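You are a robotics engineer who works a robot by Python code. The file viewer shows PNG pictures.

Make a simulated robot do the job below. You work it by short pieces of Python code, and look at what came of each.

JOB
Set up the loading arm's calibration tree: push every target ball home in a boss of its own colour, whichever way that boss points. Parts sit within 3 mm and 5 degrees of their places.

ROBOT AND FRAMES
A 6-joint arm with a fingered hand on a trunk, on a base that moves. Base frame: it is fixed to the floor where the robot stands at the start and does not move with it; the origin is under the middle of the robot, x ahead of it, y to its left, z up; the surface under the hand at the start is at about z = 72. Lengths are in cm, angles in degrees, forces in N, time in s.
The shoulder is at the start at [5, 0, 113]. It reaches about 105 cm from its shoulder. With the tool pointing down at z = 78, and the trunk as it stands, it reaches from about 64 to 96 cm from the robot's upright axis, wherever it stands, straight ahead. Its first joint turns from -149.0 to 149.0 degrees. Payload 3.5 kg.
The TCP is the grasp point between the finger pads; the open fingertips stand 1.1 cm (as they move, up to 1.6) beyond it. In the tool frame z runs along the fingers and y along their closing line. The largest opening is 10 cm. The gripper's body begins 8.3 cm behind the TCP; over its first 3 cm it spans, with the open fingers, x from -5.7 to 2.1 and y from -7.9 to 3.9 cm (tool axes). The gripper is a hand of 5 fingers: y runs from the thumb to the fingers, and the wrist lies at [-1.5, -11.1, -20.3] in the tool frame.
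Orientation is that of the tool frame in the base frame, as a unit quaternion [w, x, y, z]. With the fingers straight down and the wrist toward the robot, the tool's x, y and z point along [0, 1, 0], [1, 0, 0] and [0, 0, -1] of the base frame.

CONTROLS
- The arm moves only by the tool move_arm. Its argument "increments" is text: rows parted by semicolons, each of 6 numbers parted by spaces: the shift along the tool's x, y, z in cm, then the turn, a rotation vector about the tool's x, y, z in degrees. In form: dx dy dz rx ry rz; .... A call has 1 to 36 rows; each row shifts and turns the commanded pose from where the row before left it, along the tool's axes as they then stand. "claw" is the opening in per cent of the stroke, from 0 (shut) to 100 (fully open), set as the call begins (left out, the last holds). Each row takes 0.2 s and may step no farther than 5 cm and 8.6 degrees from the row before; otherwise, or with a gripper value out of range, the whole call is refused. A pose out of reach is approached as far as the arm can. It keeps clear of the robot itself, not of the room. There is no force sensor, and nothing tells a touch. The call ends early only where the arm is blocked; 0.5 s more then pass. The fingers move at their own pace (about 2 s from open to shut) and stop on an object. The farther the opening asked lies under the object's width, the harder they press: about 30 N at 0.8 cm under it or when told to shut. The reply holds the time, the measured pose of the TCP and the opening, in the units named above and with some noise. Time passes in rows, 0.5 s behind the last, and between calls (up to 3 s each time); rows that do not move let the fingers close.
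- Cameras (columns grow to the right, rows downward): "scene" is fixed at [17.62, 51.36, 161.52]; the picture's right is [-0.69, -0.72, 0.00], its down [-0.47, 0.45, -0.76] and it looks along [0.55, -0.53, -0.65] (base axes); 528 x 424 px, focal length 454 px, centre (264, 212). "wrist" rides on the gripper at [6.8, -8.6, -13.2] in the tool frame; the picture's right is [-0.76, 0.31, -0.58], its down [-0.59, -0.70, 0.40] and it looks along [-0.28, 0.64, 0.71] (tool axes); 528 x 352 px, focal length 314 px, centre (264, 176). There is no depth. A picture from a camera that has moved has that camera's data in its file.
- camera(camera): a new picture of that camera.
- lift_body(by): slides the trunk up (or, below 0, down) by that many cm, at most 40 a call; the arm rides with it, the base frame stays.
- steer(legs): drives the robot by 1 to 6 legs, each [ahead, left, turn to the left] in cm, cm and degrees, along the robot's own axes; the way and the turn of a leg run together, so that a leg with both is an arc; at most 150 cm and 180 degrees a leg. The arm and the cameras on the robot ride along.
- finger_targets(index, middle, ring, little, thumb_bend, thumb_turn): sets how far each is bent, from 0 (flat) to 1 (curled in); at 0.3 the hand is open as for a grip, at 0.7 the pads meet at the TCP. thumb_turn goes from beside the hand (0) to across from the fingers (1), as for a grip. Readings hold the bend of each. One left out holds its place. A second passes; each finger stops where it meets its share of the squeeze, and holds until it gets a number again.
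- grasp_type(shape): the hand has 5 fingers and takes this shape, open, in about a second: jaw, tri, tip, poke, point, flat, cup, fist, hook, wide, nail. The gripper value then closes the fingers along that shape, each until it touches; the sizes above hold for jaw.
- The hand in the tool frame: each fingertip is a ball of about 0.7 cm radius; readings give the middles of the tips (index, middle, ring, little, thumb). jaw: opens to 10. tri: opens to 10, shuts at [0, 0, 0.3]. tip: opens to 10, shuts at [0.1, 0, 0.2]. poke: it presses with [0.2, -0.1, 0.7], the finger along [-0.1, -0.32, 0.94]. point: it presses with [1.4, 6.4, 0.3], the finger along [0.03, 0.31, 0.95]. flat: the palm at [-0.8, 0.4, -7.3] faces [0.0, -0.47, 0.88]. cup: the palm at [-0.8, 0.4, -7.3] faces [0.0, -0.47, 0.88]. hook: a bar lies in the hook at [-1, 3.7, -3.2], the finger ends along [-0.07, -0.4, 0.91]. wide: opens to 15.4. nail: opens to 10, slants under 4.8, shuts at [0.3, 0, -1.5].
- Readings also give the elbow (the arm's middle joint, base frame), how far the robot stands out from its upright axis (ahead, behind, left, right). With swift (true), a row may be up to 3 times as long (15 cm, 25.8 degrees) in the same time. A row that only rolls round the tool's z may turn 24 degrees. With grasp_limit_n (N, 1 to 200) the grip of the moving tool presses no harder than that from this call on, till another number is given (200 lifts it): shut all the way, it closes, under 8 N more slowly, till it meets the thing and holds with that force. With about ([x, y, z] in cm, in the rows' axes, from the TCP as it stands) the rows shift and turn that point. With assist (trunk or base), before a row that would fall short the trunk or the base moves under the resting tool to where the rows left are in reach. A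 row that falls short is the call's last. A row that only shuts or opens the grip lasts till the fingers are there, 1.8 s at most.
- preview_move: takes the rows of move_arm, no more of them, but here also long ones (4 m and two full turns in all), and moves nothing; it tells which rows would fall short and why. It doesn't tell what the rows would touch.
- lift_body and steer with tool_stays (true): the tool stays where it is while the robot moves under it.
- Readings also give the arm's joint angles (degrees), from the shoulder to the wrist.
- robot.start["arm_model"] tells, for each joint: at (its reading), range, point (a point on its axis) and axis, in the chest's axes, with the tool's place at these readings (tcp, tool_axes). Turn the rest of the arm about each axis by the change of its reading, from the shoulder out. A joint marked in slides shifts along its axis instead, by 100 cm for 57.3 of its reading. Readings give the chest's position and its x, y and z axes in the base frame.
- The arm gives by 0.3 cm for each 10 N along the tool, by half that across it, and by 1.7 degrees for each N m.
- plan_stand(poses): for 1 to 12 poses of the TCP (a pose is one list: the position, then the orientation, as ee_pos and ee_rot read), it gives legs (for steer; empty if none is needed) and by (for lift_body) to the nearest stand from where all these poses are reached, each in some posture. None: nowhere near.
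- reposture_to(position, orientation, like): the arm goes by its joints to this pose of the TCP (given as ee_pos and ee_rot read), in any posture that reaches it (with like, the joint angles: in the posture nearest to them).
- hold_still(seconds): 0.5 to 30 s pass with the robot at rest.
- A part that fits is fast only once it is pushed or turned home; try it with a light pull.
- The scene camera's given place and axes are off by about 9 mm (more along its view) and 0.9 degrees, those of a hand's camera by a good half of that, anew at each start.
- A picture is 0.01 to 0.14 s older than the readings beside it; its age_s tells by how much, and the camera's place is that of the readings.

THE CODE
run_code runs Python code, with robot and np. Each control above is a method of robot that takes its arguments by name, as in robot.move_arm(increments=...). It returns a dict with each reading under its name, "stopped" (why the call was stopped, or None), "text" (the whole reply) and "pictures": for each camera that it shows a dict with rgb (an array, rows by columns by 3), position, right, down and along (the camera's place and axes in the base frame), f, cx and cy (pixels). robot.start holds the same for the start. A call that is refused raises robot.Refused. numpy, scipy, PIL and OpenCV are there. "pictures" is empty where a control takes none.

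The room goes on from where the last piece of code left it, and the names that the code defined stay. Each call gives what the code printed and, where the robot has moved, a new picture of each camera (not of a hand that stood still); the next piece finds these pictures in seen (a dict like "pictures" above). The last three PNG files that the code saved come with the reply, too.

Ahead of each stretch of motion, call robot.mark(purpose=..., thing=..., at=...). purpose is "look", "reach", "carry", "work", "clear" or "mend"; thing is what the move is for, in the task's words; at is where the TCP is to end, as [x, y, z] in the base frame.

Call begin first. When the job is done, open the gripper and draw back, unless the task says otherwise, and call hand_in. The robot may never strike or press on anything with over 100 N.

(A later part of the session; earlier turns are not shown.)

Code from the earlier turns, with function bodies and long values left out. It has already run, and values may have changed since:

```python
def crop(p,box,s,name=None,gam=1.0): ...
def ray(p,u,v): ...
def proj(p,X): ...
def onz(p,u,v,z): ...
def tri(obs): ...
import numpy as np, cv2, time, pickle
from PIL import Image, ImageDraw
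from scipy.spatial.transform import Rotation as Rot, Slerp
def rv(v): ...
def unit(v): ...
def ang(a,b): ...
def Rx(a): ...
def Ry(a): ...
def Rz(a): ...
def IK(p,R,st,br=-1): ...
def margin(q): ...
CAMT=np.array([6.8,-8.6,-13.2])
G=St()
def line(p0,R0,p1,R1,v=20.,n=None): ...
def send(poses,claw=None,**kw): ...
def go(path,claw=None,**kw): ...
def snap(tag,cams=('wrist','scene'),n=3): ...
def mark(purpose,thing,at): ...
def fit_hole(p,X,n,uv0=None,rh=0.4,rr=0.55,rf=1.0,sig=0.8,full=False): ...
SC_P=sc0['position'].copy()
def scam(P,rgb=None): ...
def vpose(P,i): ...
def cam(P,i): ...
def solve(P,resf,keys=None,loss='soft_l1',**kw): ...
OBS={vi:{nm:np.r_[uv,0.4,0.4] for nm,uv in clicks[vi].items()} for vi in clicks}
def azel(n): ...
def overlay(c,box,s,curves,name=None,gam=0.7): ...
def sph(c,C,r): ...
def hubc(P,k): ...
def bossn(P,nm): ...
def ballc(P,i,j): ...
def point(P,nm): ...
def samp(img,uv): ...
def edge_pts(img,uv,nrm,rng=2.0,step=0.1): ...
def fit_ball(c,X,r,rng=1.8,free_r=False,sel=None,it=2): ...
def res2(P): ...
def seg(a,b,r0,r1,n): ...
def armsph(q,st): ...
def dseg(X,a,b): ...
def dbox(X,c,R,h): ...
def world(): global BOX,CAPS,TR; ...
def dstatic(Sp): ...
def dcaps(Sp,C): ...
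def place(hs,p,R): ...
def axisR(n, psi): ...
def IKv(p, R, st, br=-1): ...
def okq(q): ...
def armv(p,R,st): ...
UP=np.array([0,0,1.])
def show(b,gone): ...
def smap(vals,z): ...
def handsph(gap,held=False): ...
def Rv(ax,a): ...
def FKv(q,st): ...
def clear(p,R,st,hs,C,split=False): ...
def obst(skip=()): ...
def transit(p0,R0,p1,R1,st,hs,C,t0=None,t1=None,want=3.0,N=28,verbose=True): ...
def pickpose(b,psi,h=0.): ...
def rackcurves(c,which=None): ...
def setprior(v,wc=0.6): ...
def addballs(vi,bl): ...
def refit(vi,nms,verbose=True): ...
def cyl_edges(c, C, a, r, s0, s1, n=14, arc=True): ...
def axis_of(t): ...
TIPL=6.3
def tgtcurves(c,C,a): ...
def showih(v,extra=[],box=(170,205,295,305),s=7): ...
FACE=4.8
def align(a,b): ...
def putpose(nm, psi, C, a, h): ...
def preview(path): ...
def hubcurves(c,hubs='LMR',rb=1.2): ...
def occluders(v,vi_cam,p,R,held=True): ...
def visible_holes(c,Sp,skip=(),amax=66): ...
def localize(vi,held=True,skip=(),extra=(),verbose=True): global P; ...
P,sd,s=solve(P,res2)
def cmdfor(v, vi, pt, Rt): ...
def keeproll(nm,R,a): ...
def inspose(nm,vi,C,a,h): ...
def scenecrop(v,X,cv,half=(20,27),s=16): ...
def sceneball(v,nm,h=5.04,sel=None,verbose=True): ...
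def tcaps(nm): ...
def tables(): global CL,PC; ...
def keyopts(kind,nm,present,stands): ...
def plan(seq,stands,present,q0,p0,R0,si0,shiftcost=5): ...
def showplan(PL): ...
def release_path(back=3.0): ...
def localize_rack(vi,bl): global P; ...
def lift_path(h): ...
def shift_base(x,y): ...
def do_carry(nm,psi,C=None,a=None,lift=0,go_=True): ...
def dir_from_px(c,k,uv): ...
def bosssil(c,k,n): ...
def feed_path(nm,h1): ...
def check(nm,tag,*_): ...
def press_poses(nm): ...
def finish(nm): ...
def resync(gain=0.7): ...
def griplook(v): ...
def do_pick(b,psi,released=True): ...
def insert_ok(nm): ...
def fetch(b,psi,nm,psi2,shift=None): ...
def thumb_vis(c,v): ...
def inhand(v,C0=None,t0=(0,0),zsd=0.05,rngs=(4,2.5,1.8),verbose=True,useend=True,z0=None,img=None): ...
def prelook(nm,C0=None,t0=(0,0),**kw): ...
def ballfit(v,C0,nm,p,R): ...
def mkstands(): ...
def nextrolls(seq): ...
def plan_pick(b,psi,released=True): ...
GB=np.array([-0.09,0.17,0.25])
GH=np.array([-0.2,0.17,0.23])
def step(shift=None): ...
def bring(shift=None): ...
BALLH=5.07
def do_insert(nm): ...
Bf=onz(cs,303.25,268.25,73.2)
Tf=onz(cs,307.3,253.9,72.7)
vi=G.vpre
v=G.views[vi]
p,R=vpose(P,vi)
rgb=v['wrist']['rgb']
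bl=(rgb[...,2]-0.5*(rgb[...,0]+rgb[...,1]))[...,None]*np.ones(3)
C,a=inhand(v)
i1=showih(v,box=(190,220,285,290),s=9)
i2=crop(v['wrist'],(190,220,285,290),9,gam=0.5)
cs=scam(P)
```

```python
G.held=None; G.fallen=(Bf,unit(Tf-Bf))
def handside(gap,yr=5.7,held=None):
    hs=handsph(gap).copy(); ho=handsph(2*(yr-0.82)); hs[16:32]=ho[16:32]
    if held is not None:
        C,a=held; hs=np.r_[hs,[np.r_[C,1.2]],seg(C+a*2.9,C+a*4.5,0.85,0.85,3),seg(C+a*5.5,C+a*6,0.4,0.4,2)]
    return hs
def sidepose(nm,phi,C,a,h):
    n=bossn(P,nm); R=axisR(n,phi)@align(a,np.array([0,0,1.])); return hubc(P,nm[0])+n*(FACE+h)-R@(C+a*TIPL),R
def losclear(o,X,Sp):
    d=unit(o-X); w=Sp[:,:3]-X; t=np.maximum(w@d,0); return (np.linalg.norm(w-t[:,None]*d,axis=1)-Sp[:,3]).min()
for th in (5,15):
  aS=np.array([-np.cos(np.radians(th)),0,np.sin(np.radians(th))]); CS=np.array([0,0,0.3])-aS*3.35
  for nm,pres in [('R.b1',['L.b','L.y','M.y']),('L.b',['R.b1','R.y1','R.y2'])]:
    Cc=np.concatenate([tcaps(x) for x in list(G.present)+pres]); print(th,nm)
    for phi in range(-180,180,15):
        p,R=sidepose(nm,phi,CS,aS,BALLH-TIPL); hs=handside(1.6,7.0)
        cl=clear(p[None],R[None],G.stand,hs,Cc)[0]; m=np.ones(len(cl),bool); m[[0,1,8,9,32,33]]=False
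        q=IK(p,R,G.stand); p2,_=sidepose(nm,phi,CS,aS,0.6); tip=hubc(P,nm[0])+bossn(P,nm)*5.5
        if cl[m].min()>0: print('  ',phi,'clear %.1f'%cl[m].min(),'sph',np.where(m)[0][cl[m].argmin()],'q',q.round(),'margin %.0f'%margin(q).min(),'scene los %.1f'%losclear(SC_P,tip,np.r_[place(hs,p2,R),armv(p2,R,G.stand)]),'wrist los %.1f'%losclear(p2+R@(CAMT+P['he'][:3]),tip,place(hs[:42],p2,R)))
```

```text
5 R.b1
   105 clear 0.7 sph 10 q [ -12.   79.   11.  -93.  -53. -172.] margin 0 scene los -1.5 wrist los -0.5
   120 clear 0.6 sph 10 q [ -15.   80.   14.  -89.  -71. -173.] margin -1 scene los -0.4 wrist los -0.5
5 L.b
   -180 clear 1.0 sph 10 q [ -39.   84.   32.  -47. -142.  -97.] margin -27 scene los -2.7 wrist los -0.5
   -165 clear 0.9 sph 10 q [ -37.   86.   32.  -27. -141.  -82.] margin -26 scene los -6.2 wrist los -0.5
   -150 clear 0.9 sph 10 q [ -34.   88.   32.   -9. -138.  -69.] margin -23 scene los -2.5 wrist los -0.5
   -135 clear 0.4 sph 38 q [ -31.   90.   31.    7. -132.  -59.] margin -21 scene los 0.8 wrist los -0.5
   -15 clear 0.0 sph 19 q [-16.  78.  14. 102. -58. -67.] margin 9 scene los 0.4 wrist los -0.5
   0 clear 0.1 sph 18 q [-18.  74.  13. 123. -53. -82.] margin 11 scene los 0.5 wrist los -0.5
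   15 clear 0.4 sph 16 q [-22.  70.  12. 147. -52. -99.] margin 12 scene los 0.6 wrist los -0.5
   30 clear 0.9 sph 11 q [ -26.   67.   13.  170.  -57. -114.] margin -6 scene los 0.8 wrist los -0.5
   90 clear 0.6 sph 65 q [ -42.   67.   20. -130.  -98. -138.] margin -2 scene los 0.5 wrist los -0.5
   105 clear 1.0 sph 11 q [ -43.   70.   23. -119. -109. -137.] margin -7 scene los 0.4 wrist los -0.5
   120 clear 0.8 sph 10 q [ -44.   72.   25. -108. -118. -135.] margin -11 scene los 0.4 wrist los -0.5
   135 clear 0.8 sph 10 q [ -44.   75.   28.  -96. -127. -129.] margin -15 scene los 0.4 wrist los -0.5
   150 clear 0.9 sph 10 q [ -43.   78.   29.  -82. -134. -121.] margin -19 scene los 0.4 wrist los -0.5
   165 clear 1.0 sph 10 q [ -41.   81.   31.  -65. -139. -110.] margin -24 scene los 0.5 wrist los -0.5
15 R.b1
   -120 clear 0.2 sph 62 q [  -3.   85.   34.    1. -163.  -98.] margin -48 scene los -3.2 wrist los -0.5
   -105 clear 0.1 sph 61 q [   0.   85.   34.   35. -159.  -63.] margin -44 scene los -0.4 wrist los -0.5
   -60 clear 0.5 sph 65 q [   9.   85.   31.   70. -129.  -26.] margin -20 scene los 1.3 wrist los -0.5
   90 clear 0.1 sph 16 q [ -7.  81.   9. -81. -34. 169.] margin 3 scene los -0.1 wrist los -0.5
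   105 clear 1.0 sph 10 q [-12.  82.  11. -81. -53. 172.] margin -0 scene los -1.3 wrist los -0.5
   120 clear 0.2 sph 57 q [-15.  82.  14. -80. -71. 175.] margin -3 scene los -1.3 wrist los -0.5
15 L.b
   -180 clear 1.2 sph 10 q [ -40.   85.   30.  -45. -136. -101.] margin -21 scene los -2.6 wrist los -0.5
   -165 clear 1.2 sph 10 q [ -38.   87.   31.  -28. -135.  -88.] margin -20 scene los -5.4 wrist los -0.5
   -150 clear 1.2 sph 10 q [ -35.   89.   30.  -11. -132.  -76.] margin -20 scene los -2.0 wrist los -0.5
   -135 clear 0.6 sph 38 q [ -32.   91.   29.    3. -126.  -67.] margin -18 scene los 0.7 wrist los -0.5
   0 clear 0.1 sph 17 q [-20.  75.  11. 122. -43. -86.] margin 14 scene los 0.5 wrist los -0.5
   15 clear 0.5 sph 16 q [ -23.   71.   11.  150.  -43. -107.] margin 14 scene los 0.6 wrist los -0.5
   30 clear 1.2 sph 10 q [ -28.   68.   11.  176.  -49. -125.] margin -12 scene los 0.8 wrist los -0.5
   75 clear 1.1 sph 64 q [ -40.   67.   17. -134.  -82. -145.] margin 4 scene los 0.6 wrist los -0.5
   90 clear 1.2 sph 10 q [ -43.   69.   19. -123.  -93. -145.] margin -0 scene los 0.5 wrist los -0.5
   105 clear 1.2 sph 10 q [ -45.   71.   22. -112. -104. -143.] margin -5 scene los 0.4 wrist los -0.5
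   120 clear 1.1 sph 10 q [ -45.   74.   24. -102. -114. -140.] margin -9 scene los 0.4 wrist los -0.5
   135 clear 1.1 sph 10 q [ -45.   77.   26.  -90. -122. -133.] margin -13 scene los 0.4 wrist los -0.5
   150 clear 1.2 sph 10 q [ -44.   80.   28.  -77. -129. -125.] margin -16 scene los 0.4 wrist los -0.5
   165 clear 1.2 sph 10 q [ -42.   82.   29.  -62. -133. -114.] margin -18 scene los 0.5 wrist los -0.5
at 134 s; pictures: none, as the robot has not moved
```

```python
for th in (85,):
  aS=np.array([np.sin(np.radians(th)),0,np.cos(np.radians(th))]); CS=np.array([-0.2,0.15,0.25])
  for nm,pres in [('R.b1',['L.b','L.y','M.y']),('L.b',['R.b1','R.y1','R.y2'])]:
    Cc=np.concatenate([tcaps(x) for x in list(G.present)+pres]); print(th,nm)
    for phi in range(-180,180,15):
        p,R=sidepose(nm,phi,CS,aS,BALLH-TIPL); hs=handsph(3.8)
        cl=clear(p[None],R[None],G.stand,hs,Cc)[0]
        p2,_=sidepose(nm,phi,CS,aS,0.6); tip=hubc(P,nm[0])+bossn(P,nm)*5.5
        q=IK(p,R,G.stand); q2=IK(p,R,G.stand,1)
        if cl.min()>0.5: print('  ',phi,'clear %.1f'%cl.min(),'sph',cl.argmin(),'q',q.round(),'margin %.0f %.0f'%(margin(q).min(),margin(q2).min()),'scene los %.1f'%losclear(SC_P,tip,np.r_[place(hs,p2,R),armv(p2,R,G.stand)]),'wrist los %.1f'%losclear(p2+R@(CAMT+P['he'][:3]),tip,np.r_[place(hs[:42],p2,R)]),'cam el %.0f'%(90-ang(p2+R@CAMT-tip,bossn(P,nm))))
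```

```text
85 R.b1
   -180 clear 1.2 sph 42 q [  10.   86.   30.   77. -146.  170.] margin -31 -31 scene los 3.4 wrist los 4.4 cam el 1
   -165 clear 1.6 sph 40 q [  12.   86.   28.   80. -134.  173.] margin -19 -19 scene los 3.0 wrist los 4.4 cam el 1
   -150 clear 1.2 sph 39 q [  14.   86.   25.   83. -121.  175.] margin -10 -10 scene los 2.7 wrist los 4.4 cam el 1
   -135 clear 1.6 sph 39 q [  15.   85.   21.   84. -107.  177.] margin -5 -4 scene los 2.5 wrist los 4.4 cam el 1
   -120 clear 2.4 sph 38 q [ 15.  85.  18.  86. -93. 178.] margin -6 2 scene los 2.2 wrist los 4.4 cam el 1
   -105 clear 3.2 sph 36 q [ 14.  85.  15.  87. -77. 178.] margin -6 8 scene los 1.7 wrist los 4.4 cam el 1
   -90 clear 3.4 sph 0 q [ 12.  84.  12.  89. -59. 179.] margin -7 13 scene los 0.9 wrist los 4.4 cam el 1
   -75 clear 3.4 sph 0 q [  8.  84.   9.  91. -40. 178.] margin -6 16 scene los 0.4 wrist los 4.4 cam el 1
   -60 clear 3.4 sph 0 q [  3.  83.   8.  96. -20. 175.] margin -3 14 scene los -0.5 wrist los 4.4 cam el 1
   -45 clear 3.4 sph 0 q [  -3.   83.    8. -173.   -3.   86.] margin -9 14 scene los -1.7 wrist los 4.4 cam el 1
   -30 clear 2.2 sph 50 q [ -8.  84.   9. -95. -21.  10.] margin 16 2 scene los -1.3 wrist los 4.4 cam el 1
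   -15 clear 1.1 sph 51 q [-12.  84.  11. -91. -40.   8.] margin 14 -0 scene los -3.0 wrist los 4.4 cam el 1
   120 clear 1.3 sph 62 q [  -3.   86.   34.  -63. -163.   30.] margin -48 -48 scene los -1.3 wrist los 4.4 cam el 1
   135 clear 1.6 sph 5 q [   1.   86.   34.  -23. -172.   70.] margin -57 -57 scene los 1.4 wrist los 4.4 cam el 1
   150 clear 0.9 sph 65 q [   4.   86.   34.   48. -168.  141.] margin -53 -53 scene los 4.2 wrist los 4.4 cam el 1
   165 clear 0.5 sph 65 q [   7.   86.   32.   69. -158.  162.] margin -43 -43 scene los 3.9 wrist los 4.4 cam el 1
85 L.b
   -150 clear 1.2 sph 57 q [-17.  84.  13.  73. -74. 135.] margin 11 11 scene los 1.9 wrist los 4.4 cam el 1
   -135 clear 3.4 sph 0 q [-18.  80.  11.  87. -62. 127.] margin 14 14 scene los 1.7 wrist los 4.4 cam el 1
   -120 clear 3.4 sph 0 q [-21.  76.  10. 106. -54. 114.] margin 16 16 scene los 1.5 wrist los 4.4 cam el 1
   -105 clear 3.4 sph 0 q [-25.  72.  10. 130. -49.  97.] margin 16 16 scene los 1.2 wrist los 4.4 cam el 1
   -90 clear 3.3 sph 61 q [-29.  69.  10. 156. -50.  78.] margin 8 15 scene los 0.9 wrist los 4.4 cam el 1
   -75 clear 1.0 sph 61 q [-34.  67.  12. 179. -57.  63.] margin -15 13 scene los 0.7 wrist los 4.4 cam el 1
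   -45 clear 3.3 sph 62 q [ -42.   68.   16. -149.  -77.   46.] margin 5 5 scene los 0.6 wrist los 4.4 cam el 1
   -30 clear 3.4 sph 0 q [ -45.   70.   19. -138.  -88.   43.] margin 1 1 scene los 0.5 wrist los 4.4 cam el 1
   -15 clear 3.4 sph 0 q [ -46.   72.   21. -128.  -99.   42.] margin -4 -4 scene los 0.6 wrist los 4.4 cam el 1
   0 clear 3.4 sph 0 q [ -46.   75.   24. -119. -109.   43.] margin -8 -8 scene los 0.9 wrist los 4.4 cam el 1
   15 clear 3.2 sph 2 q [ -46.   78.   26. -110. -119.   45.] margin -12 -12 scene los 1.3 wrist los 4.4 cam el 1
   30 clear 2.4 sph 4 q [ -45.   81.   28.  -99. -128.   50.] margin -15 -15 scene los 1.7 wrist los 4.4 cam el 1
   45 clear 1.5 sph 4 q [ -43.   84.   29.  -86. -135.   58.] margin -20 -20 scene los 1.3 wrist los 4.4 cam el 1
   60 clear 0.9 sph 5 q [ -41.   86.   30.  -70. -141.   69.] margin -26 -26 scene los -3.1 wrist los 4.4 cam el 1
   105 clear 1.0 sph 42 q [ -32.   92.   29.  -10. -141.  114.] margin -26 -26 scene los 1.2 wrist los 4.4 cam el 1
   120 clear 1.2 sph 39 q [ -29.   93.   27.    6. -135.  126.] margin -20 -20 scene los 1.1 wrist los 4.4 cam el 1
   135 clear 0.7 sph 39 q [ -26.   94.   25.   20. -128.  133.] margin -13 -13 scene los 1.2 wrist los 4.4 cam el 1
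   150 clear 1.2 sph 38 q [ -23.   93.   23.   31. -118.  138.] margin -7 -7 scene los 1.2 wrist los 4.4 cam el 1
   165 clear 1.3 sph 64 q [ -21.   92.   20.   41. -108.  141.] margin -3 -3 scene los 1.4 wrist los 4.4 cam el 1
at 134 s; pictures: none, as the robot has not moved
```

```python
RK=Rz(P['rack'][3]); RC=np.r_[P['rack'][:2],72.]
cs=cam(P,'scene')
for x,y in [(1075,535),(110,915),(445,540),(725,365)]: print('rack top edge',RK.T@(onz(cs,280+x/16,235+y/16,74)-RC))
vl=G.views[-1]; csl=scam(P,vl['scene']['rgb'])
uv=fit_ball(csl,Bf,1.2,sel=lambda n:(n@unit([-1,-0.2]))>0.0)[0]; Bf=onz(csl,*uv,73.2); print(Bf,RK.T@(Bf-RC))
af=unit(onz(csl,307.3,253.8,72.72)-Bf); print(af,np.degrees(np.arctan2(af[1],af[0])))
overlay(csl,(292,245,322,280),25,tgtcurves(csl,Bf,af),'a.png',gam=0.6)
BOX[1]=(np.r_[P['rack'][:2],73.0],RK,np.array([4.4,24.0,1.0]))
def sleevepose(x,h=0):
    s,yaw,ty,tx,off,dz=x
    ah=unit([af[0],af[1],0]); R=np.stack([-ah,np.cross(-UP,-ah),-UP],1); R=Rz(yaw)@R@Ry(ty)@Rx(tx)
    return Bf+af*s+UP*(dz+h)+R@np.array([0,off,-0.3]),R
Cb=obst()
best=[]
for s in (3.4,3.7):
  for yaw in(-10,0,10,20):
    for ty in(-15,-8,0,8,15):
      for tx in(-5,0,5):
        for off in(0,0.4,0.8):
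            x=(s,yaw,ty,tx,off,0.15); hs=handsph(2.6)
            ps=[sleevepose(x,h) for h in(0,1,2,3,5)]
            cl=clear(np.array([a[0] for a in ps]),np.array([a[1] for a in ps]),G.stand,hs,Cb); tips=[0,8,16,24,32]
            tz=(place(hs,*ps[0])[tips,2]-hs[tips,3]-72)
            m=np.ones(cl.shape[1],bool); m[[0,8,16,24,32,33,34]]=False
            th=np.array([dbox(place(hs,*a)[32:36,:3],*BOX[1])-hs[32:36,3] for a in ps]).min()
            best.append((round(cl[:,m].min(),2),x,'thumb-rack %.2f'%th,tz.round(2)))
best.sort(key=lambda b:-b[0])
for b in [b for b in best if b[3].min()>-0.1][:14]: print(b)
print([b for b in best if b[1][1:4]==(0,0,0)])
```

```text
rack top edge [ -4.29 -23.94   2.  ]
rack top edge [ 4.26 -7.9   2.  ]
rack top edge [  4.17 -17.84   2.  ]
rack top edge [  2.4  -24.06   2.  ]
[ 70.83 -14.2   73.2 ] [  5.6  -17.87   1.2 ]
[ 0.51 -0.85 -0.08] -58.91391629668247
(np.float64(0.89), (3.7, 20, 8, 0, 0.8, 0.15), 'thumb-rack 0.43', array([0.36, 0.13, 0.2 , 1.22, 0.19]))
(np.float64(0.85), (3.4, 20, 8, 0, 0.8, 0.15), 'thumb-rack 0.32', array([0.38, 0.15, 0.23, 1.24, 0.21]))
(np.float64(0.79), (3.7, 20, 0, 5, 0.8, 0.15), 'thumb-rack 0.41', array([0.03, 0.03, 0.32, 1.57, 0.31]))
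(np.float64(0.76), (3.4, 10, 8, 5, 0, 0.15), 'thumb-rack -0.45', array([ 0.21, -0.02,  0.04,  1.06,  0.4 ]))
(np.float64(0.76), (3.4, 20, 8, 5, 0, 0.15), 'thumb-rack -0.19', array([ 0.21, -0.02,  0.04,  1.06,  0.4 ]))
(np.float64(0.75), (3.7, 10, 8, 0, 0.8, 0.15), 'thumb-rack 0.24', array([0.36, 0.13, 0.2 , 1.22, 0.19]))
(np.float64(0.74), (3.7, 10, 8, 5, 0, 0.15), 'thumb-rack -0.35', array([ 0.18, -0.05,  0.02,  1.03,  0.37]))
(np.float64(0.74), (3.7, 20, 8, 5, 0, 0.15), 'thumb-rack -0.09', array([ 0.18, -0.05,  0.02,  1.03,  0.37]))
(np.float64(0.73), (3.4, 10, 8, 5, 0.4, 0.15), 'thumb-rack -0.12', array([ 0.17, -0.06,  0.01,  1.02,  0.36]))
(np.float64(0.73), (3.4, 20, 8, 5, 0.4, 0.15), 'thumb-rack 0.10', array([ 0.17, -0.06,  0.01,  1.02,  0.36]))
(np.float64(0.73), (3.7, 20, 0, 5, 0.4, 0.15), 'thumb-rack 0.11', array([0.07, 0.07, 0.36, 1.6 , 0.34]))
(np.float64(0.73), (3.7, 20, 8, 0, 0.4, 0.15), 'thumb-rack 0.12', array([0.36, 0.13, 0.2 , 1.22, 0.19]))
(np.float64(0.72), (3.4, 10, 8, 0, 0.8, 0.15), 'thumb-rack 0.14', array([0.38, 0.15, 0.23, 1.24, 0.21]))
(np.float64(0.71), (3.4, 20, 8, 0, 0.4, 0.15), 'thumb-rack 0.02', array([0.38, 0.15, 0.23, 1.24, 0.21]))
[(np.float64(-0.3), (3.7, 0, 0, 0, 0.8, 0.15), 'thumb-rack 0.06', array([0.28, 0.28, 0.58, 1.83, 0.19])), (np.float64(-0.46), (3.7, 0, 0, 0, 0.4, 0.15), 'thumb-rack -0.32', array([0.28, 0.28, 0.58, 1.83, 0.19])), (np.float64(-0.55), (3.4, 0, 0, 0, 0.8, 0.15), 'thumb-rack -0.05', array([0.3 , 0.3 , 0.6 , 1.85, 0.21])), (np.float64(-0.57), (3.7, 0, 0, 0, 0, 0.15), 'thumb-rack -0.69', array([0.28, 0.28, 0.58, 1.83, 0.19])), (np.float64(-0.73), (3.4, 0, 0, 0, 0.4, 0.15), 'thumb-rack -0.42', array([0.3 , 0.3 , 0.6 , 1.85, 0.21])), (np.float64(-0.85), (3.4, 0, 0, 0, 0, 0.15), 'thumb-rack -0.80', array([0.3 , 0.3 , 0.6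 , 1.85, 0.21]))]
at 134 s; pictures: a.png
```

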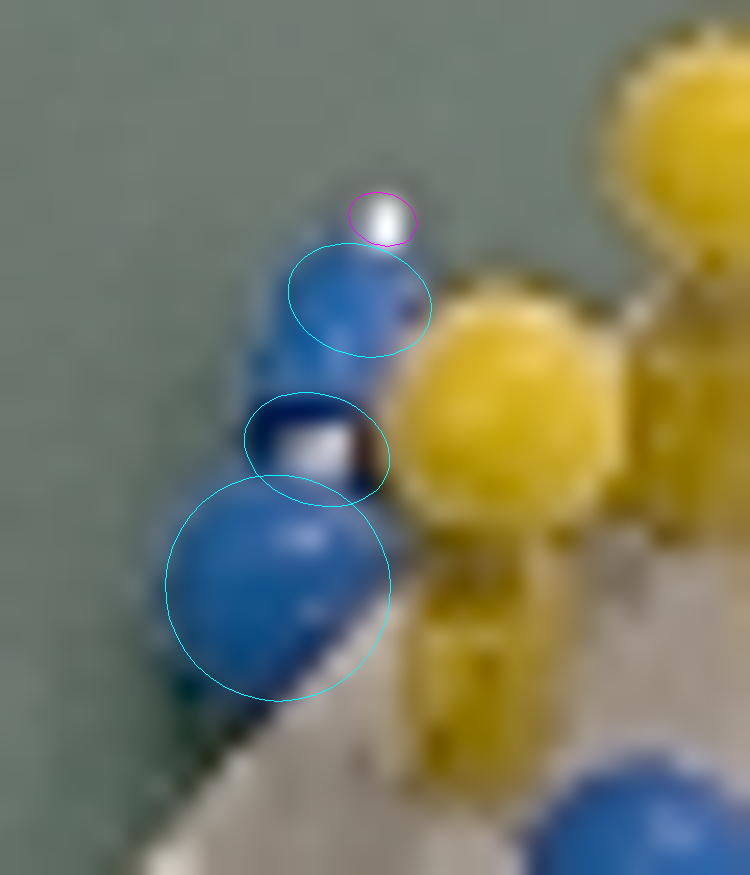

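```python
BOX[1]=(np.r_[P['rack'][:2],73.0],RK,np.array([4.27,24.0,1.0]))
XS=(3.55,12,8,0,0.7,0.15)
p1,R1=sleevepose(XS,4.5); pa=p1+UP*1.5
path=transit(G.pc,G.Rc,pa,R1,G.stand,handsph(2.7),obst(),None,UP)+line(pa,R1,p1,R1,v=4)
print(IK(p1,R1,G.stand),IK(*sleevepose(XS),G.stand))
assert G.lastclear.min()>0.6 and G.lastmargin.min()>0.4
mark('mend','fallen blue target ball: pinch its sleeve to move it off the rack',sleevepose(XS)[0])
r=go(path,claw=27); print(G.tips.tolist())
v=snap('over fallen',n=4); setprior(v); vi=len(G.views)-1
c=cam(P,vi); p,R=vpose(P,vi)
cv=tgtcurves(c,Bf,af)+[(sph(c,point(P,b),1.2),'yellow') for b in G.present if b[0]=='B']+[(np.array([RC+RK@np.array([4.27,y,2]) for y in(-24,-10)]),'red')]
overlay(c,(60,150,320,352),5,cv,'a.png',gam=0.55)
cs=scam(P,v['scene']['rgb']); overlay(cs,(270,170,390,300),8,[(sph(cs,s[:3],s[3]),'cyan') for s in place(handsph(2.7),p,R)[32:42]],'b.png',gam=0.6)
```

```text
transit len 34 (direct 30) rot 11 (direct 10) clear [3.9 2.8 3.5 4.6 4.8 4.  3.  3.2 2.9 3.4 3.5 4.8 3.5 1.6] min 1.5 margin [135.2  39.1   3.2 126.3  40.2 107.2] bend max -66
[ 11.8   76.5    9.85  38.1  -64.54 -65.7 ] [ 11.8   72.72  10.53  39.3  -61.59 -68.35]
rows 12 t 137.1 pos [ 72.84 -16.91  77.93] err(tool) [ 0.15 -0.35 -0.03] rot [ 0.04  0.12 -0.26] gap 2.65 q [ 11.9  76.6   9.7  38.1 -64.8 -65.8]  
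[[0.65, 1.99, 0.36], [-1.03, 1.95, 0.42], [-2.75, 2.11, -0.04], [-4.28, 2.3, -1.1], [-0.01, -2.12, 0.26]]
at 137 s; pictures: scene, wrist, a.png, b.png
```

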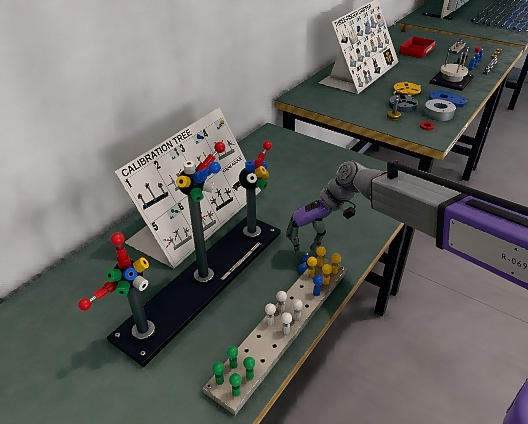

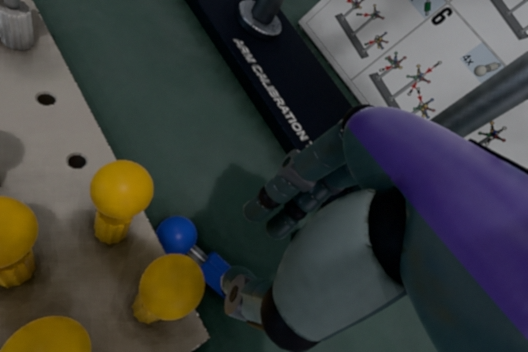

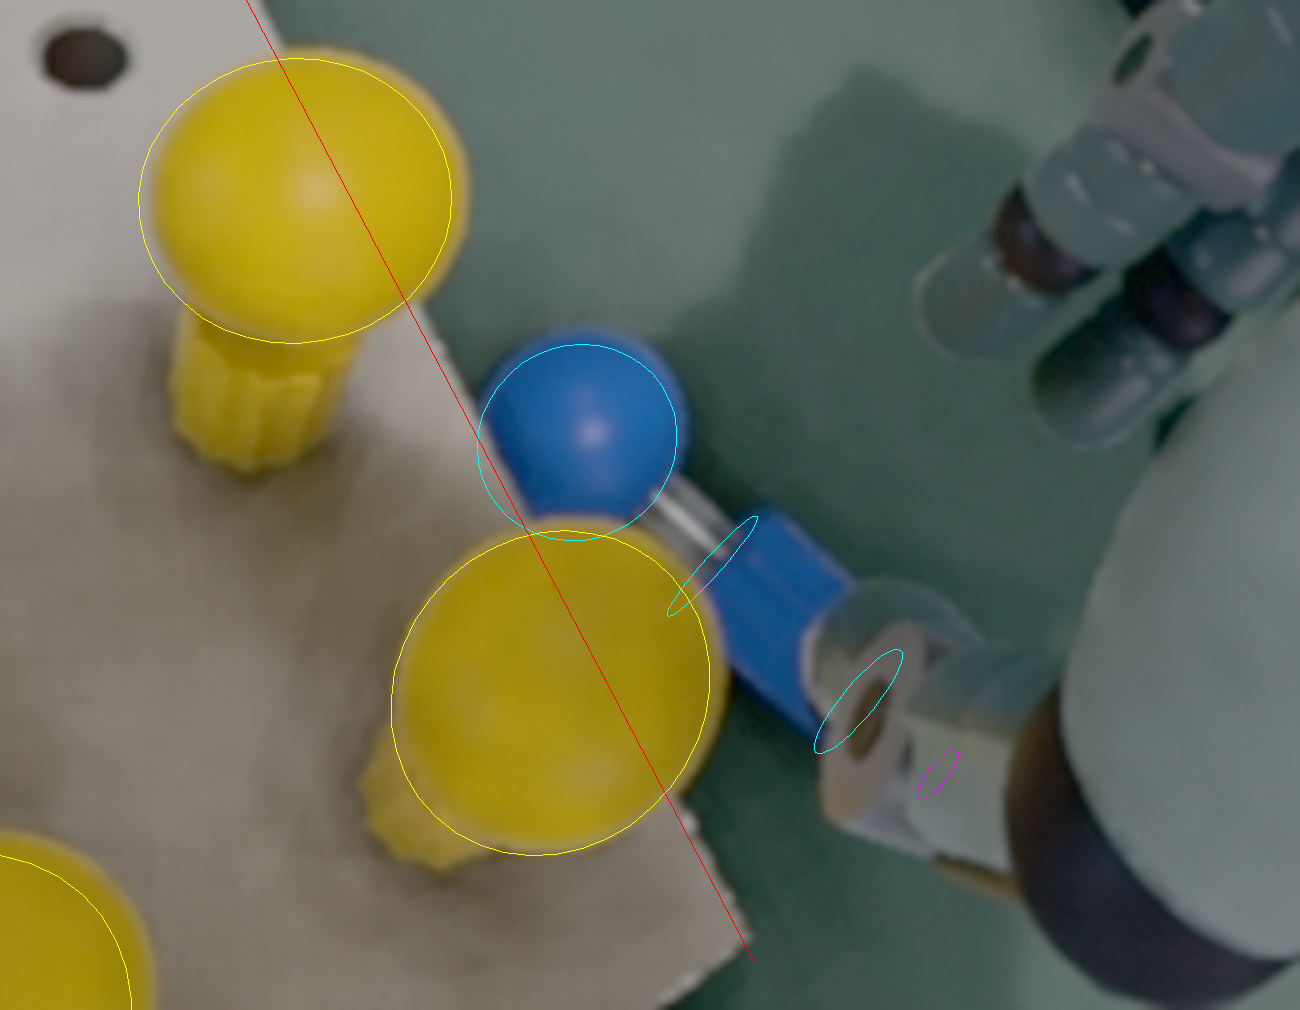

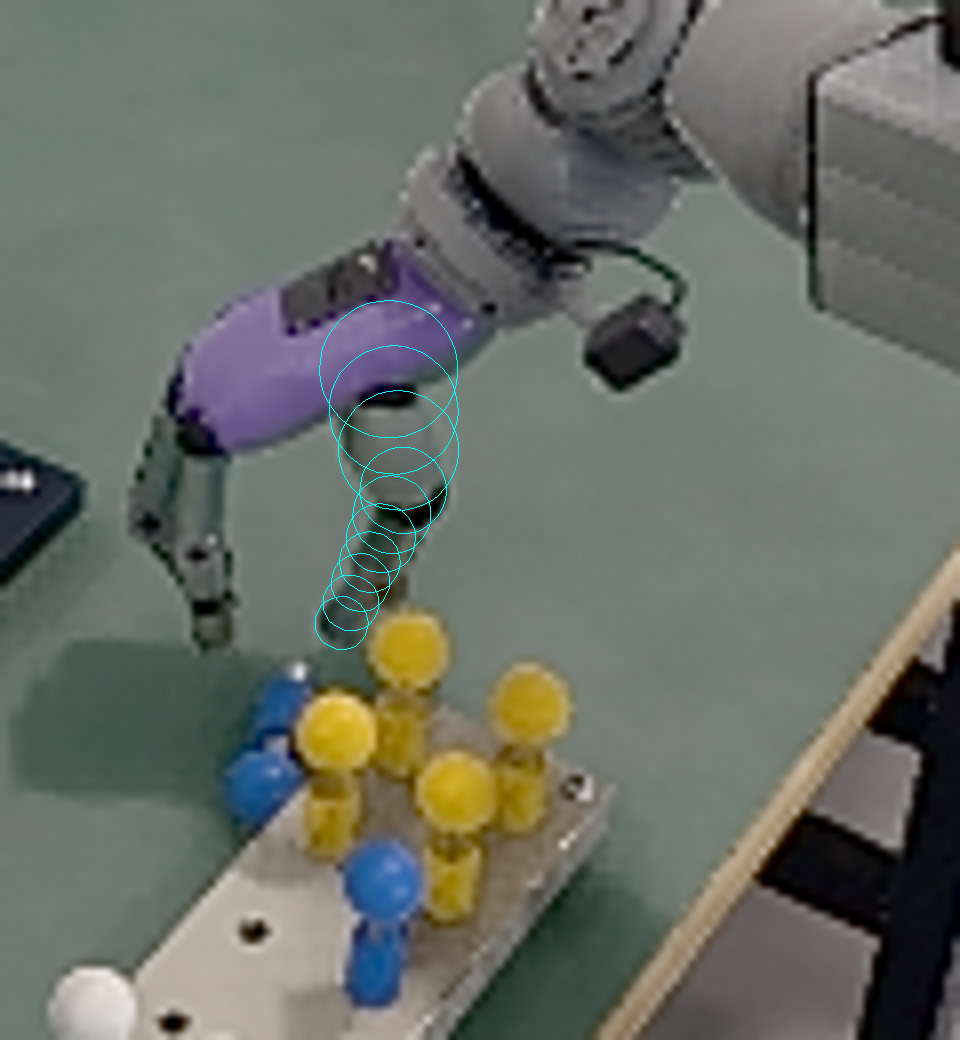

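```python
v['sd']=np.array([.15,.15,.15,.12,.12,.12])
c=cam(P,vi); OBS[vi]={}
for b in ['B81','B91']:
    X=point(P,b); uv=fit_ball(c,X,1.25,rng=5,it=1)[0]; X2=c['position']+ray(c,*uv)*np.linalg.norm(X-c['position']); uv,r_,m,k=fit_ball(c,X2,1.25,free_r=True); print(b,uv-proj(c,X),r_,m); OBS[vi][b]=np.r_[uv,.3,.3]
for b in ['B61','B71']:
    X=np.r_[point(P,b)[:2],74.0]; u=fit_hole(c,X,UP,uv0=proj(c,X)+[1.5,-1.5],rr=0.45,rf=0.9); print(b,u-proj(c,X)); P[('p','H'+b)]=X; OBS[vi]['H'+b]=np.r_[u,.4,.4]
ks=list(OBS[vi]); X=np.array([point(P,k) for k in ks]); o=np.array([OBS[vi][k] for k in ks]); P[('v',vi)]=np.zeros(6)
P,sd,s=solve(P,lambda Q:np.r_[Q[('v',vi)]/v['sd'],((proj(cam(Q,vi),X)-o[:,:2])/o[:,2:]).ravel()],[('v',vi)]); print(s.fun.round(1))
OBS.pop(vi); [P.pop(('p','H'+b)) for b in ['B61','B71']]
p,R=vpose(P,vi); print('true-cmd',G.Rc.T@(p-G.pc),np.degrees(Rot.from_matrix(G.Rc.T@R).as_rotvec()))
c=cam(P,vi); uvw=fit_ball(c,Bf,1.25,rng=4,sel=lambda n:(n@unit([0.6,-0.8]))>-0.2,it=3)[0]
uvs=fit_ball(csl,Bf,1.25,sel=lambda n:(n@unit([-1,-0.2]))>0.0)[0]
print(tri([(c,*uvw),(csl,*uvs)]),onz(c,*uvw,73.25))
Bf=onz(c,*uvw,73.25)
for da in(0,):
    af=unit(onz(csl,307.3,253.8,72.72)-Bf); print(af,np.degrees(np.arctan2(af[1],af[0])))
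cv=tgtcurves(c,Bf,af)+[(np.array([RC+RK@np.array([4.27,y,2]) for y in(-24,-10)]),'red')]
overlay(c,(140,205,260,325),8,cv,'a.png',gam=0.55)
```

```text
B81 [ 2.99 -0.58] 1.2306859763416829 0.16950996648804612
B91 [ 1.96 -1.71] 1.2483273561811155 0.11685058766604142
B61 [ 2.19 -1.61]
B71 [ 2.1  -1.65]
[-0.7 -0.2  0.2 -2.2 -0.2  0.6 -1.2 -1.7  0.9  0.3  0.1  1.1  0.1  1. ]
true-cmd [ 0.08 -0.25 -0.04] [ 0.24 -0.17 -0.11]
(array([ 70.76, -14.16,  73.3 ]), [array([-0.49,  0.32]), array([-0.1 , -0.08])]) [ 70.81 -14.13  73.25]
[ 0.51 -0.86 -0.08] -59.12506283415146
at 137 s; pictures: a.png
```

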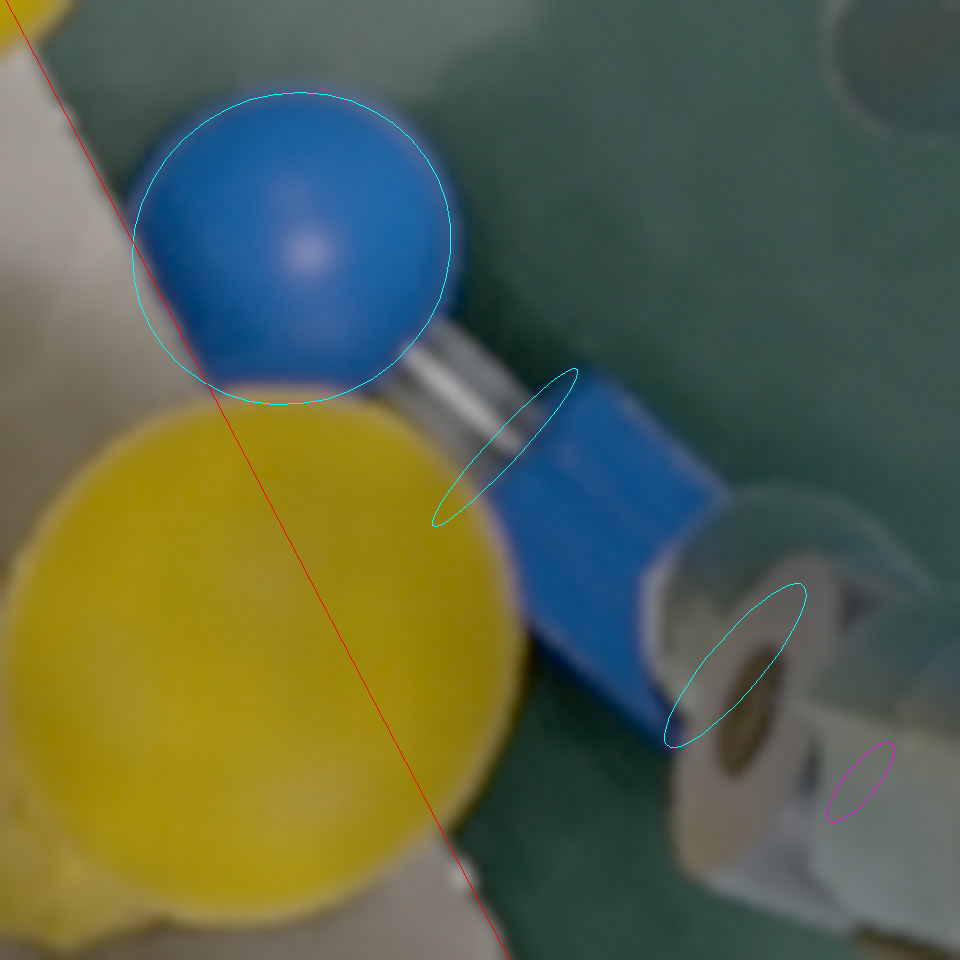

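```python
G.pc=p.copy(); G.Rc=rv(Rot.from_matrix(R@G.Rc.T).as_rotvec()*0.5)@G.Rc
XS=(3.9,12,8,0,0.65,0.17); p1,R1=sleevepose(XS); hs=handsph(2.65)
Sp=place(hs,p1,R1); tips=[0,8,16,24,32]
print('tip heights',Sp[tips,2]-Sp[tips,3]-72,'s',(Sp[tips,:3]-Bf)@af,'dist to axis',np.linalg.norm(np.cross(Sp[tips,:3]-Bf,af),axis=1),'thumb-rack',(dbox(Sp[32:36,:3],*BOX[1])-Sp[32:36,3]),'yellow',dcaps(Sp,obst()).min())
pa=p1+UP*2.6
r=go(line(G.pc,G.Rc,pa,R1,v=6)+line(pa,R1,p1,R1,v=4))
v=snap('at fallen'); setprior(v); print(G.tips.tolist())
ok=np.linalg.norm(G.pm-G.pc)<0.3
if ok:
    r=send([(G.pc,G.Rc)],claw=10); print(G.tips.tolist())
    v=snap('sleeve grip'); setprior(v)
c=cam(P,len(G.views)-1); i1=crop(G.views[-2]['wrist'],(150,160,320,320),5,gam=0.5); i2=crop(c,(150,160,320,320),5,gam=0.5)
Image.fromarray(np.concatenate([i1,i2],1)).save('a.png')
crop(v['scene'],(280,225,340,290),14,'b.png',gam=0.6)
```

```text
tip heights [0.39 0.16 0.23 1.25 0.22] s [2.76 4.38 5.94 7.54 4.21] dist to axis [2.52 2.86 3.3  3.9  1.52] thumb-rack [0.51 0.31 0.34 0.82] yellow 1.2573185484453069
rows 6 t 138.6 pos [ 73.31 -16.89  73.37] err(tool) [0.12 0.11 0.04] rot [0.13 0.07 0.16] gap 2.65 q [ 11.9  72.9  10.6  39.1 -61.6 -67.9]  
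[[0.65, 1.99, 0.36], [-1.03, 1.95, 0.42], [-2.83, 2.1, 0.09], [-4.28, 2.3, -1.1], [-0.01, -2.12, 0.26]]
rows 1 t 140.1 pos [ 73.33 -16.89  73.42] err(tool) [ 0.11  0.13 -0.01] rot [0.12 0.07 0.31] gap 1.2 q [ 11.9  72.9  10.6  39.1 -61.6 -67.9]  
[[0.7, 1.39, 0.32], [-1.06, 1.22, 0.36], [-2.81, 0.91, 0.11], [-4.24, 1.06, -1.04], [0.04, -1.09, 0.12]]
at 140 s; pictures: scene, wrist, a.png, b.png
```

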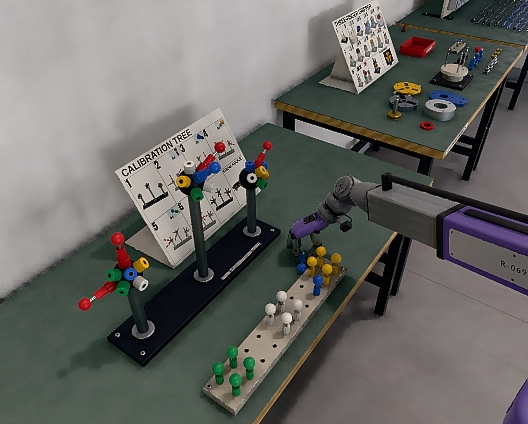

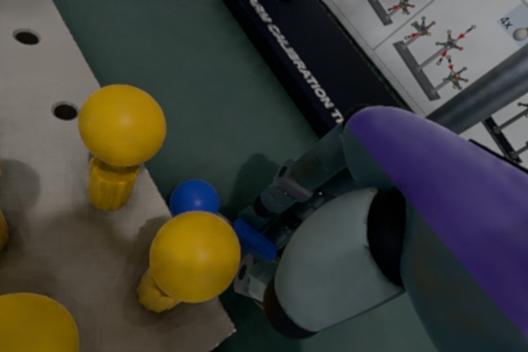

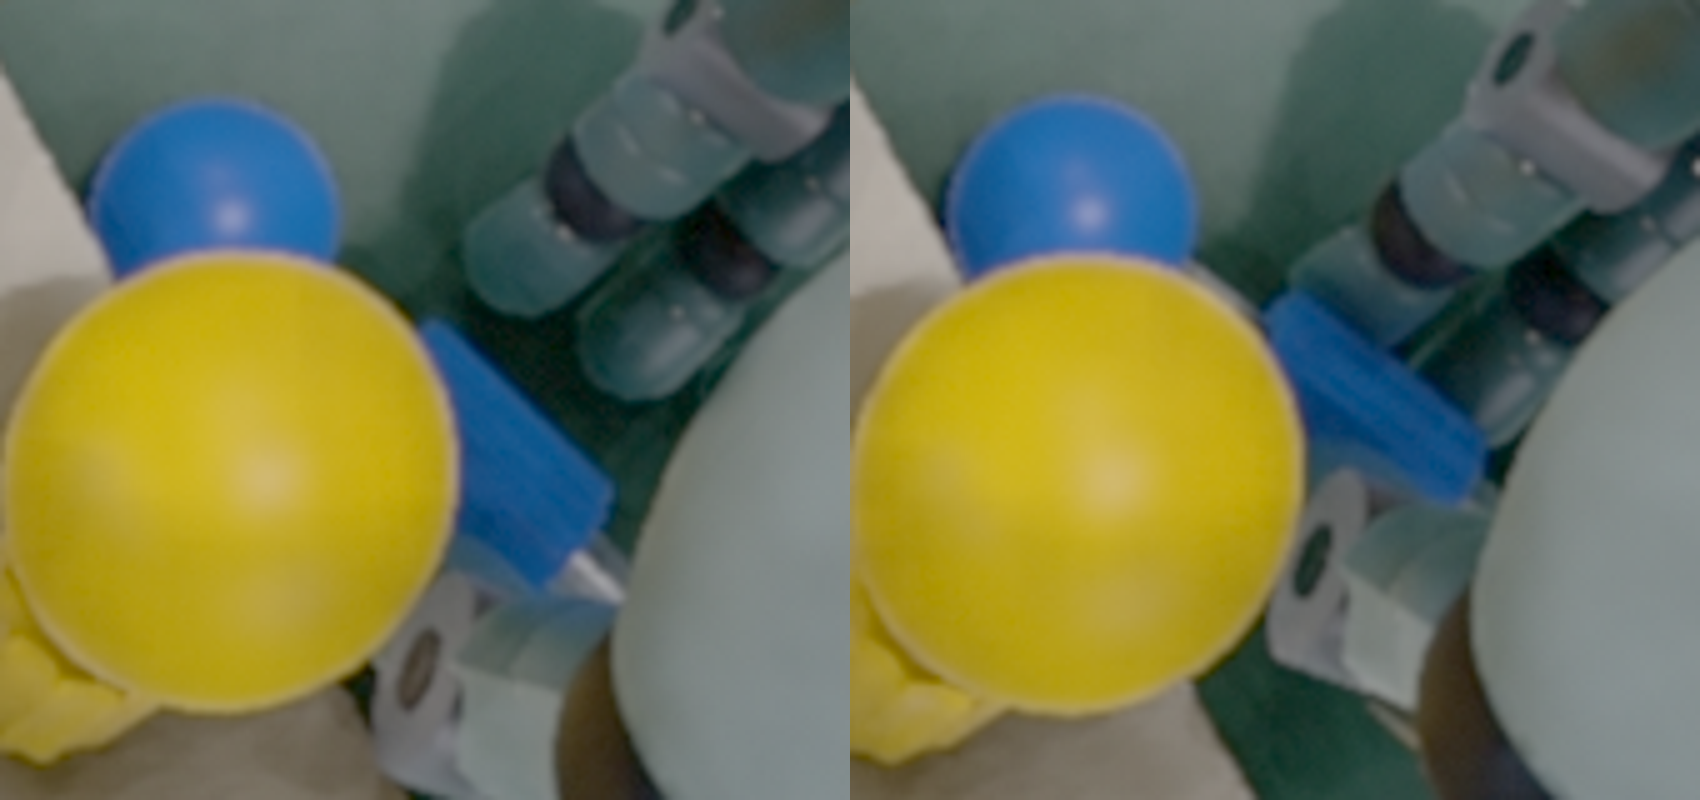

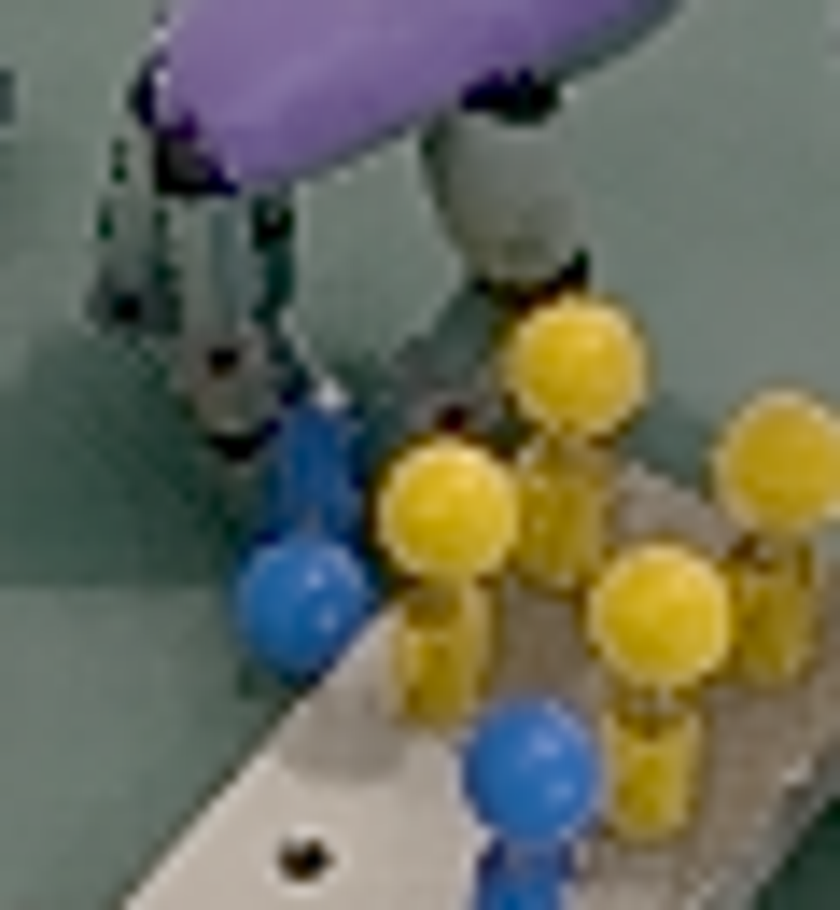

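```python
vi=len(G.views)-1; v=G.views[vi]; p,R=vpose(P,vi); c=cam(P,vi); cs=scam(P,v['scene']['rgb'])
uvw=fit_ball(c,Bf,1.25,rng=4,sel=lambda n:n[:,1]<0.3,it=3)[0]; uvs=fit_ball(cs,Bf,1.25,sel=lambda n:(n@unit([-1,-0.2]))>-0.3)[0]
Bn=tri([(c,*uvw),(cs,*uvs)]); print(Bn); Bn=Bn[0]
Cs=R.T@(Bn-p); an=unit(onz(cs,280+330/14,225+392/14,72.8)-Bn); As=R.T@an; print('in hand',Cs,As,np.degrees(np.arctan2(an[1],an[0])))
def ballpose(B_,a_,tau=8,h=0):
    ah=unit([a_[0],a_[1],0]); R=np.stack([ah,np.cross(-UP,ah),-UP],1)@Ry(tau); return B_+UP*h-R@GB,R
pp,RR=ballpose(Bn,an); print('check tilt: x up comp',RR[2,0],'ring z',(pp+RR@[-2.7,1,0.1])[2])
Cb=obst()
for xy in[(72,-30),(70,-34),(74,-34)]:
  for D in(0,30,45,60,90):
    B_=np.r_[xy,Bn[2]]; Rs=Rz(D)@R; ps=B_-Rs@Cs; a_=Rz(D)@an; pb,Rb=ballpose(B_,a_)
    c1=clear(ps[None],Rs[None],G.stand,handsph(3.5),Cb)[0][41:].min(); c2=clear(pb[None],Rb[None],G.stand,handsph(3.8),Cb)[0][41:].min()
    print(xy,D,IK(ps,Rs,G.stand).round(),'%.1f'%c1,IK(pb,Rb,G.stand).round(),'%.1f'%c2)
aJ=Rb.T@unit([a_[0],a_[1],-0.08]); print(aJ)
for phi in range(-135,-80,10):
    p_,R_=sidepose('R.b1',phi,GH,aJ,BALLH-TIPL); p2,_=sidepose('R.b1',phi,GH,aJ,0.6); tip=hubc(P,'R')+UP*5.5; hs=handsph(3.8)
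    print(phi,'clear %.1f'%clear(p_[None],R_[None],G.stand,hs,Cb).min(),IK(p_,R_,G.stand).round(),'los %.1f'%losclear(SC_P,tip,np.r_[place(hs,p2,R_),armv(p2,R_,G.stand)]),'wrist dir',azel(p2+R_@CAMT-tip).round())
```

```text
(array([ 71.09, -13.98,  73.3 ]), [array([ 0.81, -0.43]), array([0.13, 0.12])])
in hand [3.72 0.44 0.62] [-0.99 -0.09 -0.06] -52.47857675515456
check tilt: x up comp 0.13917310096006544 ring z 73.08631897863124
(72, -30) 0 [ 25.  74.  14.  39. -71. -78.] 7.8 [  4.  75.  16. -29. -99. 142.] 2.5
(72, -30) 30 [ 22.  75.  18.  36. -88. -98.] 7.8 [  3.  74.  12. -38. -82. 120.] 4.7
(72, -30) 45 [  20.   76.   19.   32.  -95. -108.] 7.8 [  3.  73.  10. -40. -73. 109.] 4.5
(72, -30) 60 [  18.   76.   20.   28. -102. -119.] 7.8 [  5.  72.   9. -40. -62.  96.] 5.0
(72, -30) 90 [  13.   76.   21.   15. -111. -142.] 6.4 [  9.  71.   7. -30. -42.  63.] 6.1
(70, -34) 0 [ 28.  74.  14.  39. -73. -80.] 7.8 [  7.  75.  15. -31. -97. 140.] 6.3
(70, -34) 30 [  26.   75.   17.   35.  -90. -101.] 7.8 [  7.  73.  11. -38. -80. 118.] 7.0
(70, -34) 45 [  24.   76.   19.   31.  -97. -111.] 7.8 [  7.  72.  10. -40. -70. 106.] 7.3
(70, -34) 60 [  21.   76.   20.   26. -103. -122.] 7.8 [  9.  72.   8. -39. -59.  93.] 7.5
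(70, -34) 90 [  16.   76.   20.   13. -112. -145.] 7.8 [ 14.  71.   6. -27. -39.  57.] 7.3
(74, -34) 0 [ 27.  75.  16.  39. -72. -79.] 7.8 [  7.  75.  17. -30. -98. 140.] 3.2
(74, -34) 30 [ 24.  76.  19.  36. -90. -99.] 7.8 [  6.  74.  13. -38. -81. 117.] 7.2
(74, -34) 45 [  22.   76.   21.   32.  -97. -110.] 7.8 [  7.  73.  12. -40. -71. 106.] 7.8
(74, -34) 60 [  20.   77.   22.   27. -103. -121.] 7.8 [  8.  73.  10. -39. -60.  93.] 7.9
(74, -34) 90 [  15.   77.   22.   14. -112. -144.] 7.8 [ 13.  72.   8. -27. -41.  58.] 7.9
[0.98 0.   0.22]
-135 clear 2.4 [  15.   87.   21.   79. -107. -179.] los 2.5 wrist dir [86.  8.]
-125 clear 2.7 [  15.   87.   19.   79.  -98. -177.] los 2.4 wrist dir [76.  8.]
-115 clear 3.1 [  15.   87.   17.   80.  -87. -175.] los 2.3 wrist dir [66.  8.]
-105 clear 3.4 [  14.   87.   15.   80.  -77. -173.] los 2.0 wrist dir [56.  8.]
-95 clear 3.4 [  13.   86.   13.   81.  -66. -172.] los 1.5 wrist dir [46.  8.]
-85 clear 3.4 [  11.   86.   11.   80.  -54. -170.] los 1.2 wrist dir [36.  8.]
at 140 s; pictures: none, as the robot has not moved
```

```python
for xy,D in[((70,-33),0),((70,-33),15),((69,-31),15),((69,-31),30)]:
    B_=np.r_[xy,Bn[2]]; Rs=Rz(D)@R; ps=B_-Rs@Cs; a_=Rz(D)@an; pb,Rb=ballpose(B_,a_,-15)
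    c1=clear(ps[None],Rs[None],G.stand,handsph(3.5),Cb)[0][41:].min(); c2=clear(pb[None],Rb[None],G.stand,handsph(3.8),Cb)[0]
    print(xy,D,IK(ps,Rs,G.stand).round(),'%.1f'%c1,IK(pb,Rb,G.stand).round(),IK(pb+UP*6,Rb,G.stand).round(),'%.1f %.2f'%(c2[41:].min(),c2.min()))
aJ=Rb.T@unit([a_[0],a_[1],-0.08]); print(aJ)
for phi in range(-135,-70,10):
    p_,R_=sidepose('R.b1',phi,GH,aJ,BALLH-TIPL); p2,_=sidepose('R.b1',phi,GH,aJ,0.6);p3,_=sidepose('R.b1',phi,GH,aJ,4); tip=hubc(P,'R')+UP*5.5; hs=handsph(3.8); cl=clear(p_[None],R_[None],G.stand,hs,Cb)[0]
    print(phi,'clear %.1f'%cl.min(),cl.argmin(),IK(p_,R_,G.stand).round(),IK(p3,R_,G.stand).round(),'los %.1f'%losclear(SC_P,tip,np.r_[place(hs,p2,R_),armv(p2,R_,G.stand)]),'wrist dir',azel(p2+R_@CAMT-tip).round())
```

```text
(70, -33) 0 [ 28.  74.  14.  39. -72. -80.] 7.8 [  11.   76.   18.  -20. -110.  125.] [  11.   80.   17.  -20. -114.  124.] 6.1 0.29
(70, -33) 15 [ 27.  75.  16.  38. -81. -90.] 7.8 [   9.   75.   17.  -27. -105.  113.] [   9.   80.   16.  -27. -109.  111.] 5.0 0.29
(69, -31) 15 [ 26.  74.  15.  38. -80. -90.] 7.8 [   8.   75.   16.  -26. -105.  114.] [   8.   80.   15.  -26. -109.  112.] 4.7 0.29
(69, -31) 30 [  24.   75.   16.   36.  -88. -100.] 7.8 [  6.  75.  15. -32. -99. 103.] [   6.   79.   14.  -32. -103.  101.] 4.9 0.29
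[ 0.98  0.   -0.18]
-135 clear 0.0 39 [  15.   82.   22.   96. -109.  168.] [  15.   85.   21.   97. -109.  171.] los 2.3 wrist dir [ 91. -12.]
-125 clear 0.9 38 [ 15.  81.  20.  97. -99. 166.] [ 15.  85.  19.  98. -99. 170.] los 2.0 wrist dir [ 81. -12.]
-115 clear 1.7 38 [ 15.  81.  17.  99. -89. 164.] [ 15.  85.  17.  98. -89. 168.] los 1.6 wrist dir [ 71. -12.]
-105 clear 2.5 37 [ 14.  80.  15. 101. -79. 162.] [ 14.  84.  15. 100. -78. 166.] los 1.1 wrist dir [ 61. -12.]
-95 clear 3.3 36 [ 13.  80.  13. 103. -68. 159.] [ 13.  84.  13. 102. -67. 164.] los 0.4 wrist dir [ 51. -12.]
-85 clear 3.3 1 [ 11.  79.  11. 107. -57. 155.] [ 11.  84.  11. 105. -55. 160.] los 0.2 wrist dir [ 41. -12.]
-75 clear 3.3 1 [  8.  79.  10. 114. -45. 149.] [  8.  83.   9. 109. -43. 155.] los -0.5 wrist dir [ 31. -12.]
at 140 s; pictures: none, as the robot has not moved
```

```python
D=25; B_=np.r_[69,-31,Bn[2]]; Rs=Rz(D)@G.Rc; ps=B_-Rs@Cs; ps[2]=G.pc[2]
hs=np.r_[handsph(1.3),[np.r_[Cs,1.25]],seg(Cs+As*2.9,Cs+As*4.5,0.85,0.85,3)]
out=unit(RK[:,0]*0.6+UP); pa=G.pc+out*1.0
path=line(G.pc,G.Rc,pa,G.Rc,v=5)+[(a,b,14.) for a,b,_ in transit(pa,G.Rc,ps+UP*0.8,Rs,G.stand,hs,obst(),out,UP,want=2.0)]+line(ps+UP*0.8,Rs,ps,Rs,v=2.5)
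assert G.lastclear.min()>0.4 and G.lastmargin.min()>0.4
mark('mend','fallen blue target ball: lay it in the open to grip its ball',ps)
r=go(path); print(G.tips[[0,1,4]].tolist())
v=snap('laid'); setprior(v); vi=len(G.views)-1; p,R=vpose(P,vi); c=cam(P,vi); cs=scam(P,v['scene']['rgb'])
i1=overlay(c,(150,160,320,320),4,tgtcurves(c,p+R@Cs,R@As),gam=0.5); u=proj(cs,p).astype(int); i2=overlay(cs,(u[0]-25,u[1]-25,u[0]+25,u[1]+25),13,tgtcurves(cs,p+R@Cs,R@As),gam=0.6).crop((0,0,650,640))
Image.fromarray(np.concatenate([i1,i2],1)).save('a.png')
```

```text
transit len 18 (direct 16) rot 25 (direct 25) clear [0.9 1.5 1.9 2.  2.  2.  2.1 2.8 3.5 3.2 2.9 2.6 2.1 1.2] min 0.8 margin [122.5  35.6   5.9 124.9  28.5  76. ] bend max -62
rows 11 t 142.8 pos [ 72.3  -32.83  73.69] err(tool) [ 0.06 -0.01 -0.29] rot [0.04 0.05 0.18] gap 1.24 q [ 24.3  75.2  15.6  36.7 -85.9 -96. ]  
[[0.59, 1.14, 0.34], [-1.1, 1.11, 0.29], [0.08, -1.14, 0.22]]
at 143 s; pictures: scene, wrist, a.png
```

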